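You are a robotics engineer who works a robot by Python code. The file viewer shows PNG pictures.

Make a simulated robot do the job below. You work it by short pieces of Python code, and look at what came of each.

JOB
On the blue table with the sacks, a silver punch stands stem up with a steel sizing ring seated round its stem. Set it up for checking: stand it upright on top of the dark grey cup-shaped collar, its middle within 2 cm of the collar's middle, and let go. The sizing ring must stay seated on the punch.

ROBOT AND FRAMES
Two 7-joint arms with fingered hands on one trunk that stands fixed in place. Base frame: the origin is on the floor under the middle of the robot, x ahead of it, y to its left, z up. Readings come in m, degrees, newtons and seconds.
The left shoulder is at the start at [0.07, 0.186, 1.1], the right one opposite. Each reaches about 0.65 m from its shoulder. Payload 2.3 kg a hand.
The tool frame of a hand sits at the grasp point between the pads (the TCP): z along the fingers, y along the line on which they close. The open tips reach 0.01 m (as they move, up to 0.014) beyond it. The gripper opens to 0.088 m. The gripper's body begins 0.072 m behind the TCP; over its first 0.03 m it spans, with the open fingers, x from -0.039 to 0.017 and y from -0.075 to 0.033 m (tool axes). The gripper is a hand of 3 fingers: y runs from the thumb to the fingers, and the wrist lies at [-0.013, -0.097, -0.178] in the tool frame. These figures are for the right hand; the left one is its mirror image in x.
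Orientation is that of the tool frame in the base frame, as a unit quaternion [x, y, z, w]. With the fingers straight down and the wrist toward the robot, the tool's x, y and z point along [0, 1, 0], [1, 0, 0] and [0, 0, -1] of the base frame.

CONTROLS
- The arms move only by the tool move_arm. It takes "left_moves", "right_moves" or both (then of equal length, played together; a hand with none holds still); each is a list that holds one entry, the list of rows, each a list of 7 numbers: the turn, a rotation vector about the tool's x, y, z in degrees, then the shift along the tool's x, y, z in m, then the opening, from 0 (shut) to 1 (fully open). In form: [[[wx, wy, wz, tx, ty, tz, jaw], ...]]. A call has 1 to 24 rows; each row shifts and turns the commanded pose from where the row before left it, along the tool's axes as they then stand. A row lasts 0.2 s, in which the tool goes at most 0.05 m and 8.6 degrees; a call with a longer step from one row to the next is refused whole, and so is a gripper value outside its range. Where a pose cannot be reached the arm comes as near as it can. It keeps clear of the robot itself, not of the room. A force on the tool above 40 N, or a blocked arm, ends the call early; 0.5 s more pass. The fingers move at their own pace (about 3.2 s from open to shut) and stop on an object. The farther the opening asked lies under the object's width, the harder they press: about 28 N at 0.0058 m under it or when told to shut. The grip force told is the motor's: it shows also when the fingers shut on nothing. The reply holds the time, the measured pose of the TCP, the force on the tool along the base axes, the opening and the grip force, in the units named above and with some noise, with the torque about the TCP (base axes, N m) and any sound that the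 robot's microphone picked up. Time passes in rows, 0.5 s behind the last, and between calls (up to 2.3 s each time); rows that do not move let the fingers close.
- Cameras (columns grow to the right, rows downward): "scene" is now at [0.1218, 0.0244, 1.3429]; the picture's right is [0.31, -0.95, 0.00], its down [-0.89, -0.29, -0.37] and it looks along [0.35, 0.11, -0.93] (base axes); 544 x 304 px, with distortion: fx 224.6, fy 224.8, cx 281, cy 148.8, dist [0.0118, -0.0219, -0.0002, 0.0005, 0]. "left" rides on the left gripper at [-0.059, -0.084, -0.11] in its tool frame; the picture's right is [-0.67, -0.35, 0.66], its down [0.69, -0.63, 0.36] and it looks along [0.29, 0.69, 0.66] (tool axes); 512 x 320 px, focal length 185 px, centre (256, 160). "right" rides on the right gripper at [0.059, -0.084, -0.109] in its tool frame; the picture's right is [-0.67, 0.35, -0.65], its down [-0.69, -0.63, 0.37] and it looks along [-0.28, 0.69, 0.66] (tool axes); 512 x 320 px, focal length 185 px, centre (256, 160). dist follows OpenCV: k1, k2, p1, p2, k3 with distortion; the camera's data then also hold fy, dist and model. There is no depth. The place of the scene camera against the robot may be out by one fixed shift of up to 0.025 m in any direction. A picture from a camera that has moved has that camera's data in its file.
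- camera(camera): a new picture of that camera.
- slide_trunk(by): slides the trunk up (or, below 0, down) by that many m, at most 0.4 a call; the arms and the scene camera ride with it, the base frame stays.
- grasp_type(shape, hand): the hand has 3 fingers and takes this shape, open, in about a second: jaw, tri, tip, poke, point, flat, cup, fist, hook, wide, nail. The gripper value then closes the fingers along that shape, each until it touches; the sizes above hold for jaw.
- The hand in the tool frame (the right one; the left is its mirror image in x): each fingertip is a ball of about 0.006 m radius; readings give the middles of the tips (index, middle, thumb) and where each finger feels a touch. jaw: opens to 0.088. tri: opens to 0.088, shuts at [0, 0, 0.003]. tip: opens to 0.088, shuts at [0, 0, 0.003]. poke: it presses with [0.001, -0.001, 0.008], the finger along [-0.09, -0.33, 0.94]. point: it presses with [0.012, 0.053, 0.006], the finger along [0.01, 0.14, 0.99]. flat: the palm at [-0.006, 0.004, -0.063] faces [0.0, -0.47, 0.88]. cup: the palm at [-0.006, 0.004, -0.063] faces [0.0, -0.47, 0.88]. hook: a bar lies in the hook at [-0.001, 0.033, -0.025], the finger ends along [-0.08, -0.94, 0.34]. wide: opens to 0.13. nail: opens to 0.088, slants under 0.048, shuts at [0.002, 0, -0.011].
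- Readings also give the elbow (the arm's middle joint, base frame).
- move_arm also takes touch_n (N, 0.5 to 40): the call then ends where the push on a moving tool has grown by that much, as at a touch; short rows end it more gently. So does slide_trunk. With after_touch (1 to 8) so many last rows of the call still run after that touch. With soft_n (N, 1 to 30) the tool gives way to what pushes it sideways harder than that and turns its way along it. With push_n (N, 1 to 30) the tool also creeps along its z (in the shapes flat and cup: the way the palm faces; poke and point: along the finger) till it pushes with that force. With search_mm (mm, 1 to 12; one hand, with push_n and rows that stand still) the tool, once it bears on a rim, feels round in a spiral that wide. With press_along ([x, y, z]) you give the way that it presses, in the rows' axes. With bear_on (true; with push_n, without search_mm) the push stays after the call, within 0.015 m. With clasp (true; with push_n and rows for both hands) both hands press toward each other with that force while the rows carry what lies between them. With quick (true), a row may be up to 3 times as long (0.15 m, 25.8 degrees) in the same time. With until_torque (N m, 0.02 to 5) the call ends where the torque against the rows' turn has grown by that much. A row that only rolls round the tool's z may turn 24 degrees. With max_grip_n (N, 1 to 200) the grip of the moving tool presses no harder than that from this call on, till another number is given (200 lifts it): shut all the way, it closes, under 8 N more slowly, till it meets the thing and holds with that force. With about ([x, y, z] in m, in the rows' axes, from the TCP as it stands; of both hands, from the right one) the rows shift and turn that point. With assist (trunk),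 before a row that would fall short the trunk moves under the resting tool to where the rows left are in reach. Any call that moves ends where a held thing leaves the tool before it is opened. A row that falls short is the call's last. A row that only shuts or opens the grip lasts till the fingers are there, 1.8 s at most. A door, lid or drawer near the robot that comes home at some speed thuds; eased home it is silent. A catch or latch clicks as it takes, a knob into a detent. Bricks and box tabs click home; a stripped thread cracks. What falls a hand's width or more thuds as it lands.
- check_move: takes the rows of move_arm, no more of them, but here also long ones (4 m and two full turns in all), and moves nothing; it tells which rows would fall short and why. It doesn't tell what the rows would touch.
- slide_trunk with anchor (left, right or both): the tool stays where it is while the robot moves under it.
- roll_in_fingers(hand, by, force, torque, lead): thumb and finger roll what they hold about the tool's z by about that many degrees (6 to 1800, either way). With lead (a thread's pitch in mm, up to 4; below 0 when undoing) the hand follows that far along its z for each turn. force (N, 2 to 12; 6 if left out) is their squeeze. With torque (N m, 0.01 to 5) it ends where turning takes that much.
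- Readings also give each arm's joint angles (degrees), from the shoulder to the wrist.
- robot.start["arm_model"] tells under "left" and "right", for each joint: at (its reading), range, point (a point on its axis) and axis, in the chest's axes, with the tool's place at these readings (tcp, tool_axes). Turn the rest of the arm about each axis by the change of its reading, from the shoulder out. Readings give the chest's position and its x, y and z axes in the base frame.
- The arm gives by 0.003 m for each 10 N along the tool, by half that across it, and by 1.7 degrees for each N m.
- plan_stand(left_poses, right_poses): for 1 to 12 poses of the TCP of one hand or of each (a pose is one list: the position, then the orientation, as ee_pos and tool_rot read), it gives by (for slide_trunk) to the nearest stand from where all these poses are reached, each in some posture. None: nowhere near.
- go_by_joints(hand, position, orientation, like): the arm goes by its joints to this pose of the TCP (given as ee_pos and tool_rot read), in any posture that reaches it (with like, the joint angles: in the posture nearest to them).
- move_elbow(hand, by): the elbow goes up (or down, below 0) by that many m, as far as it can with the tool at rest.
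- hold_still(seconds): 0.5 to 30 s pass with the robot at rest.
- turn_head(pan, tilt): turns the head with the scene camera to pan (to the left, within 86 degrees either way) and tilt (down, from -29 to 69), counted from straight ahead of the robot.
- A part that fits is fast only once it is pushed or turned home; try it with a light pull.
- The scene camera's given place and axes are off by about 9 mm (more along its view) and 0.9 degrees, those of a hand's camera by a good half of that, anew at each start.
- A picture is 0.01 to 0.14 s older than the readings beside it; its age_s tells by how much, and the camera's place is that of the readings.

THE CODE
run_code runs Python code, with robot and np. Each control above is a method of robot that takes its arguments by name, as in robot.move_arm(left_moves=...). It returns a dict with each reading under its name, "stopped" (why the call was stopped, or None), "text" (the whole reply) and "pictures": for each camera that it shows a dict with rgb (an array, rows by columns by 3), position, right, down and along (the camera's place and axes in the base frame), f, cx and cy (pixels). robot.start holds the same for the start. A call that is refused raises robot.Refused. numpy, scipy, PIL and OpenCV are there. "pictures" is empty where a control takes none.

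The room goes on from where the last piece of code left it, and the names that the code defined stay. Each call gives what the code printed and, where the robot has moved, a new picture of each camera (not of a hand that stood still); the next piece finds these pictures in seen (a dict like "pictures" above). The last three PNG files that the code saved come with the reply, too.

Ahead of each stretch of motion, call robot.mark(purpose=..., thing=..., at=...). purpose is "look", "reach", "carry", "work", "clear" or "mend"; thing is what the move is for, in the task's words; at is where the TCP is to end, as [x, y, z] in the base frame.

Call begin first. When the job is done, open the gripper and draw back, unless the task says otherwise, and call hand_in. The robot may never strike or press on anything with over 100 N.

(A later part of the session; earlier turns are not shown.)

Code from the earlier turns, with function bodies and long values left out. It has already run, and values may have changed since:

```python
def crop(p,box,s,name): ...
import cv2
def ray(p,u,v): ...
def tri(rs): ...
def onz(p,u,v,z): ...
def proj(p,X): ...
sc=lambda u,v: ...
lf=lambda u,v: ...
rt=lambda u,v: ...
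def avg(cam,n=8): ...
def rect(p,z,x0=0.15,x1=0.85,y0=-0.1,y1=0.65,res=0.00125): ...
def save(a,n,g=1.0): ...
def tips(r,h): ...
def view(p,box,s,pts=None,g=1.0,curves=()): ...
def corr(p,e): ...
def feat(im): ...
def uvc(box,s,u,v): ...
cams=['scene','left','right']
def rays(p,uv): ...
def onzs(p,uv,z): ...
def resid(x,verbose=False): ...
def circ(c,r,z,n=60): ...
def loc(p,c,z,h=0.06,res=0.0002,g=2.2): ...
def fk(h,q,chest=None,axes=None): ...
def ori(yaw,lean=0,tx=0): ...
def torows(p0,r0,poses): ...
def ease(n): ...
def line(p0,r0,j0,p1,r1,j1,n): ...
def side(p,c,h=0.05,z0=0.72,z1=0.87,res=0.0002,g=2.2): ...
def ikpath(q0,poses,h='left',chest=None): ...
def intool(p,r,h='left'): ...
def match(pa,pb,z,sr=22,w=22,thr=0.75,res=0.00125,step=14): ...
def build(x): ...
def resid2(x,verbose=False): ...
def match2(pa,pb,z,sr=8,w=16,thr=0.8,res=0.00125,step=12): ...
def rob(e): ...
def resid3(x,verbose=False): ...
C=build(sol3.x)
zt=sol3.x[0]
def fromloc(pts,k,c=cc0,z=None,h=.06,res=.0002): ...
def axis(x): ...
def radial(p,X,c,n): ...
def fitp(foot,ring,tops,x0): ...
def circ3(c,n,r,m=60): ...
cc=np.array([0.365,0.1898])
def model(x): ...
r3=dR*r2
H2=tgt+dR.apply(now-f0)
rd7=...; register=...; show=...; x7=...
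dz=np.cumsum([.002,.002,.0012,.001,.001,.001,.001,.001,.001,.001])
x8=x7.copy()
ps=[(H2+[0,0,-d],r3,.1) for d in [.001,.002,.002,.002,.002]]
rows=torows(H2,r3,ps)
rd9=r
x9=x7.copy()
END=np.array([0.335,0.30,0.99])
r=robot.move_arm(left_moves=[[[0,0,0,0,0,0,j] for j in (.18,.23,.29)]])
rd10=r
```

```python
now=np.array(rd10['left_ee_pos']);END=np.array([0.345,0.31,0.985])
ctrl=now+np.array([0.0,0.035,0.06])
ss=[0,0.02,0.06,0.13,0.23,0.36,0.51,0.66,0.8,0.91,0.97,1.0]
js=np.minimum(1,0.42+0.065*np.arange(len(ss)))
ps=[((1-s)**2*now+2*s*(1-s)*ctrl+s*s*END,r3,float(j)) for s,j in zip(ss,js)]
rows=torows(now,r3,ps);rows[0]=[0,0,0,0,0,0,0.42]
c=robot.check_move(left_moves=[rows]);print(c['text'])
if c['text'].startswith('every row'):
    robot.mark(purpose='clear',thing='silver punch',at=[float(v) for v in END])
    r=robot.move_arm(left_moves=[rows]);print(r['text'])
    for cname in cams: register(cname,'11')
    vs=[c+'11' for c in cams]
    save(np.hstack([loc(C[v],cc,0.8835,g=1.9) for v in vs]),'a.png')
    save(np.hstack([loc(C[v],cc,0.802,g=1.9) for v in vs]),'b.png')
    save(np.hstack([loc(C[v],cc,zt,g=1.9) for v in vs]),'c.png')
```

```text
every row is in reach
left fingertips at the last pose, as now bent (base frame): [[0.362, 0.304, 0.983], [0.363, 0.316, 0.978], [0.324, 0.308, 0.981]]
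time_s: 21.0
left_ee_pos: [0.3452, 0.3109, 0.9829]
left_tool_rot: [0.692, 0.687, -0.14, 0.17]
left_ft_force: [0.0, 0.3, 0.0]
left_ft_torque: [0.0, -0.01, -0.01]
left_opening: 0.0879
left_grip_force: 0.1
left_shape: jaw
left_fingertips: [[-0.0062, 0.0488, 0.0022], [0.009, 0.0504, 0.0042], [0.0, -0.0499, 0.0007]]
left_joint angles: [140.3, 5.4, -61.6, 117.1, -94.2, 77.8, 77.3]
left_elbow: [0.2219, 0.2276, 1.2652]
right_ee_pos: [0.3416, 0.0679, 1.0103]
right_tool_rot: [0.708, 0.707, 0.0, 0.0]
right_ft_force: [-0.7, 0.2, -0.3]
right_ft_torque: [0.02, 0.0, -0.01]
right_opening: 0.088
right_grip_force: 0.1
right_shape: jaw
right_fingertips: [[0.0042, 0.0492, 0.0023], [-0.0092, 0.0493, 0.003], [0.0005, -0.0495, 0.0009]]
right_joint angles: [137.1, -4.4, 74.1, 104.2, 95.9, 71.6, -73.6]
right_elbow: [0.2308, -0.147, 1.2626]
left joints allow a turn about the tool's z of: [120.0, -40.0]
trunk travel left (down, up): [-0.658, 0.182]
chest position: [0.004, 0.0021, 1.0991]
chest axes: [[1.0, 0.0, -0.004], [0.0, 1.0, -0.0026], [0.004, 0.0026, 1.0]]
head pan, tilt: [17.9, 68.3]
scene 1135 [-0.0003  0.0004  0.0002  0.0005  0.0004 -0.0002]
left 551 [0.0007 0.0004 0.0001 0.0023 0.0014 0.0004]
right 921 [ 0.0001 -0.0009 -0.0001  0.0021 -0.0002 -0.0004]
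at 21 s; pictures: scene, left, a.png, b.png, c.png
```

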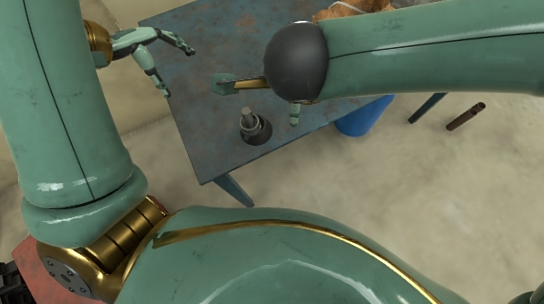

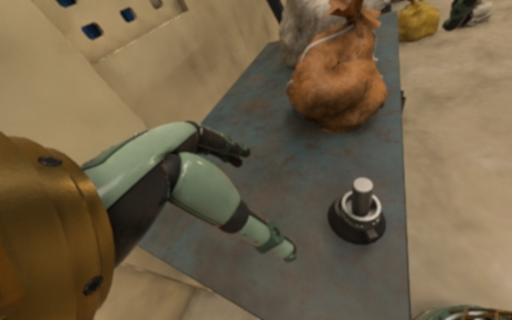

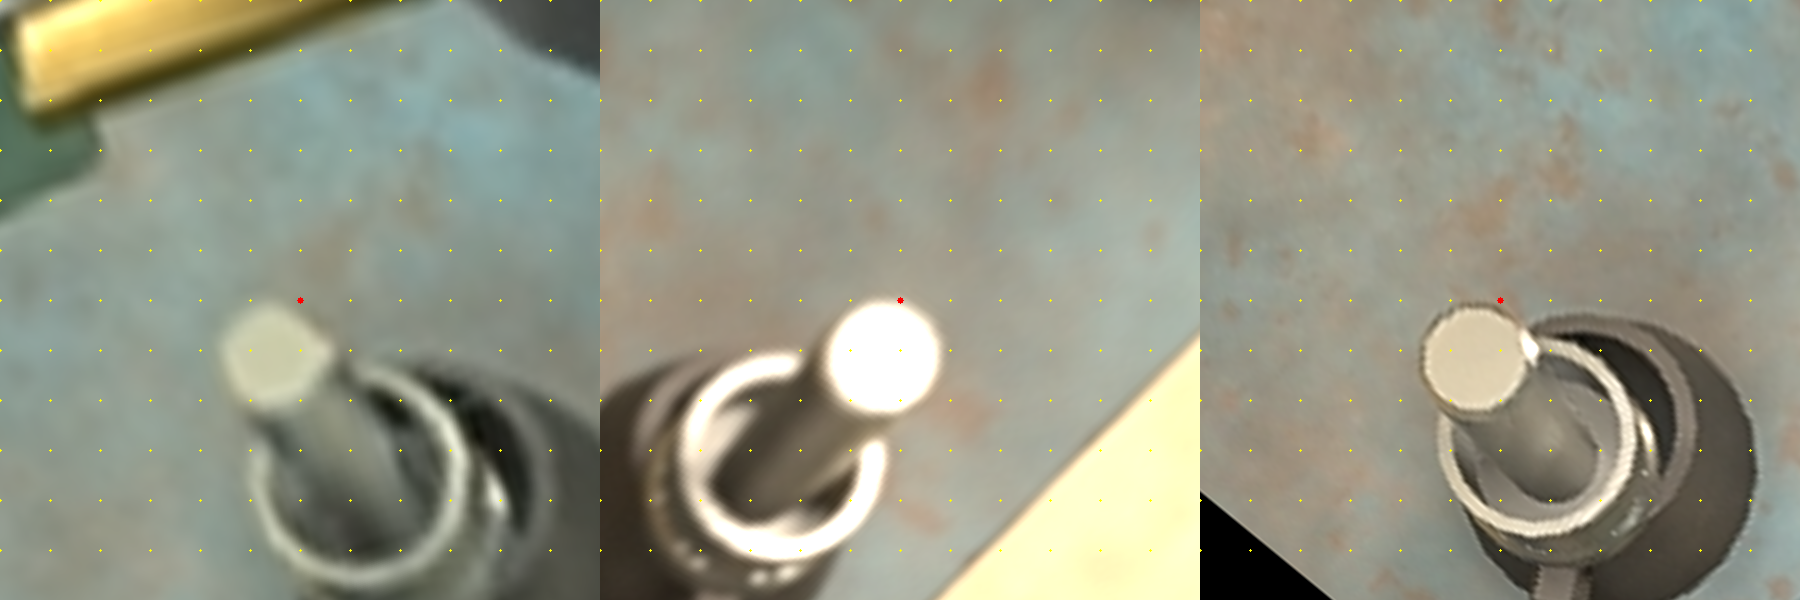

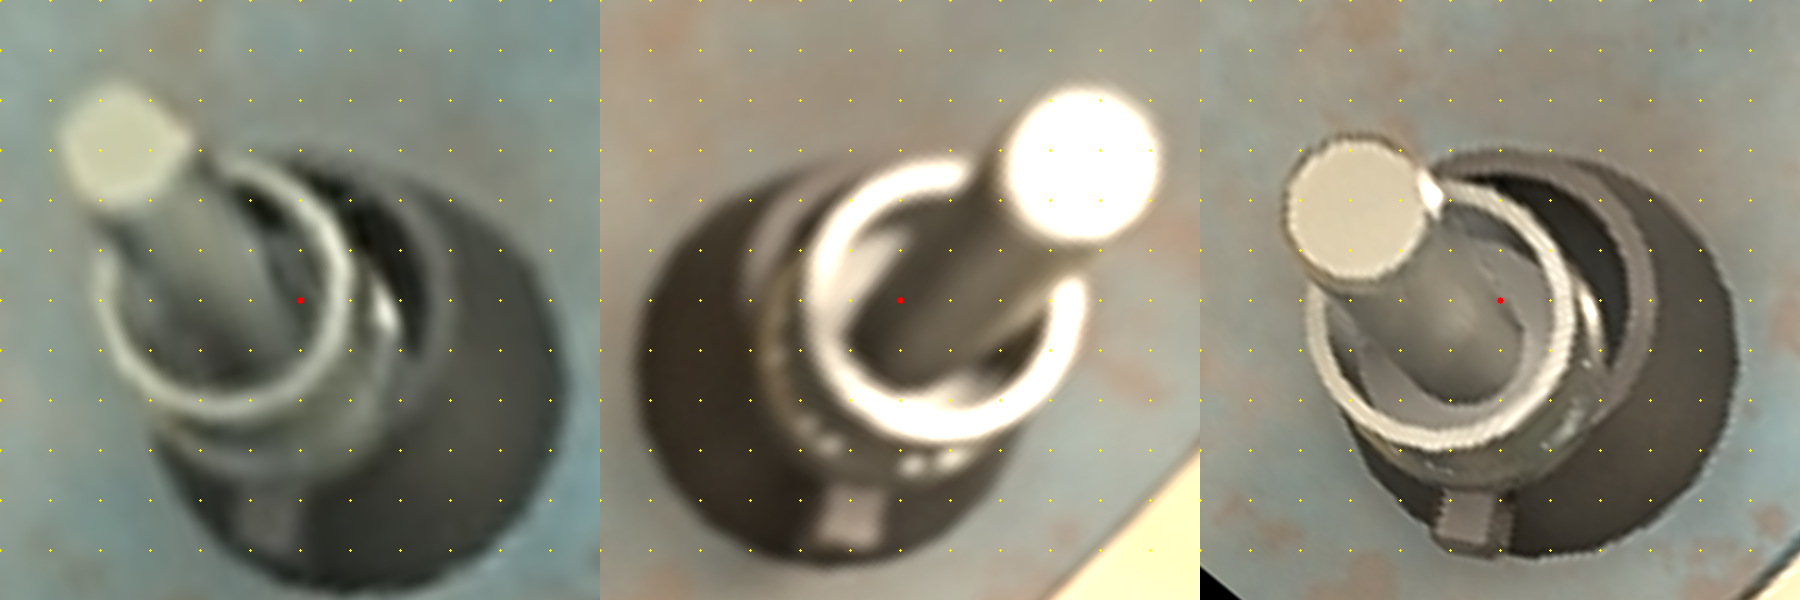

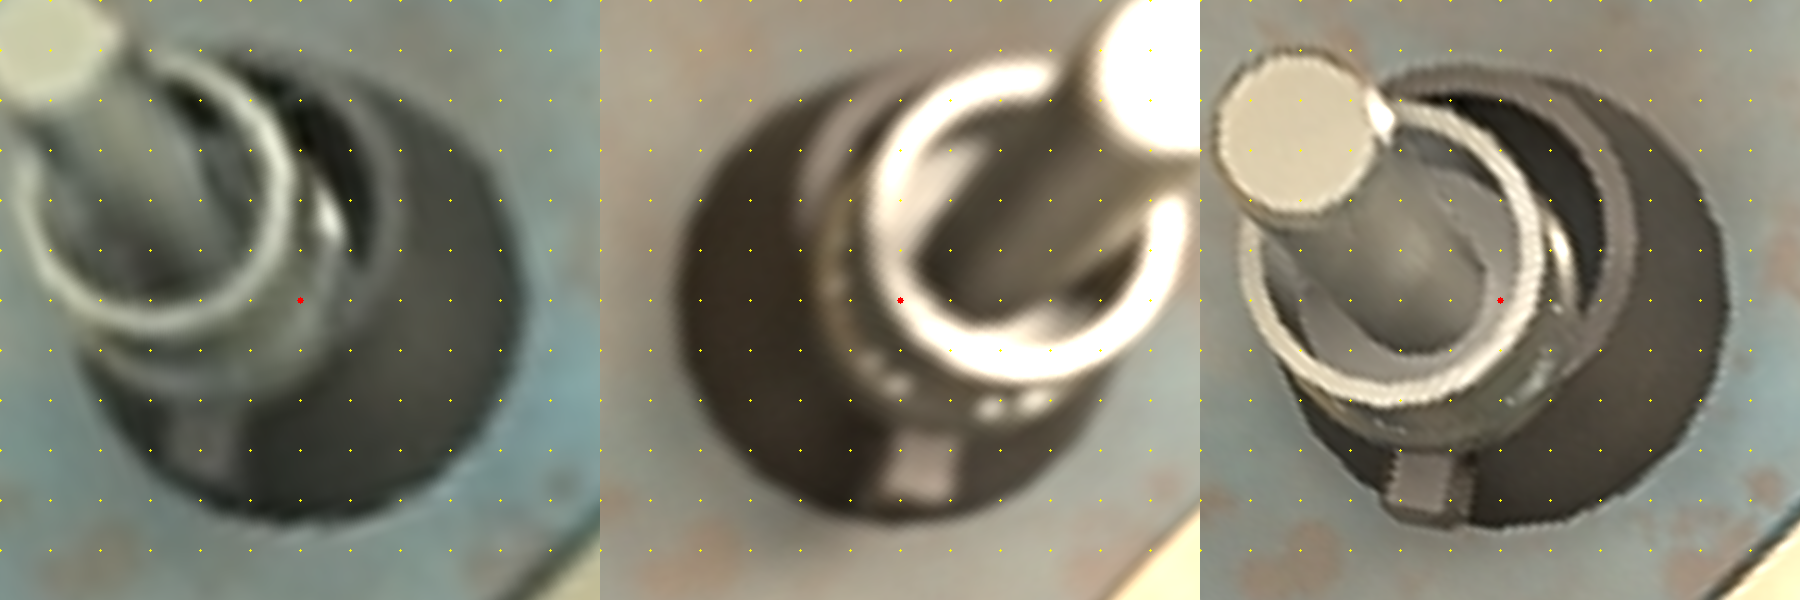

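```python
r=robot.hold_still(seconds=2.0);print([l for l in r['text'].split('\n') if 'sound' in l or 'time' in l])
register('right','12');register('left','12')
for c in ['right','left']:
    a=loc(C[c+'11'],cc,0.8835,g=1.2);b=loc(C[c+'12'],cc,0.8835,g=1.2)
    m=cv2.matchTemplate(b[270:450,190:370],a[290:430,210:350],cv2.TM_CCOEFF_NORMED);print(c,(np.array(np.unravel_index(m.argmax(),m.shape))-20)*.2,'mm',m.max())
rs=[]
for k,(v,uv) in enumerate(zip(vs,[(273,357),(884,357),(1477,359)])):
    X=fromloc([uv],k,cc,0.8835)[0];o=C[v]['position'];rs.append((o,(X-o)/np.linalg.norm(X-o)))
t,e=tri(rs);print(t,e,np.linalg.norm(t[:2]-cc))
save(np.hstack([view(C['right12'],(30,115,150,225),6,None,1.4),view(C['left12'],(300,155,420,265),6,None,1.4)]),'a.png')
```

```text
['time_s: 23.0']
right 910 [ 0.0001 -0.0009 -0.0002  0.0021 -0.0001 -0.0004]
left 552 [0.0008 0.0004 0.0003 0.0023 0.0015 0.0004]
right [0. 0.] mm 0.9829359
left [0. 0.] mm 0.9983589
[0.3525 0.1941 0.8857] [np.float64(0.0003), np.float64(0.0001), np.float64(0.0003)] 0.013255861002598015
at 23 s; pictures: scene, a.png
```

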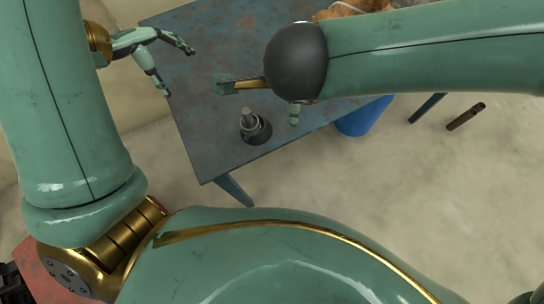

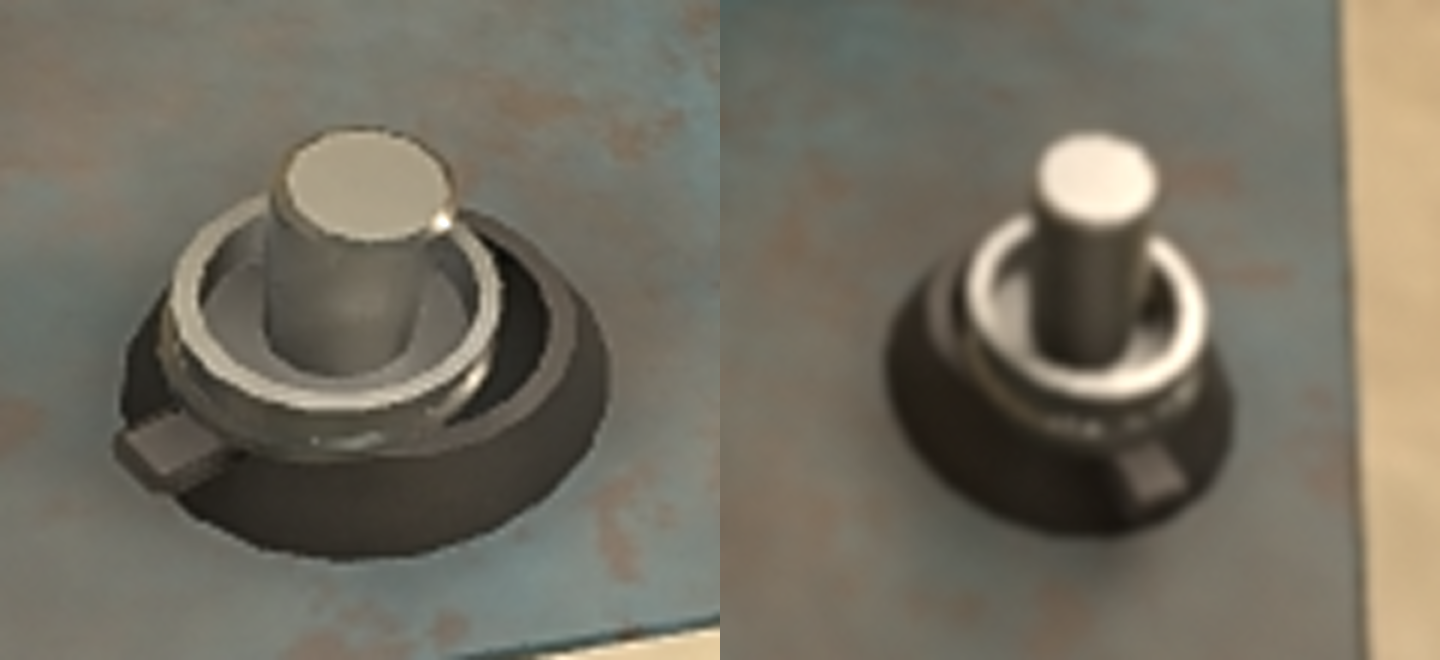

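Request:
hand_in()

```text
Handed in.
```

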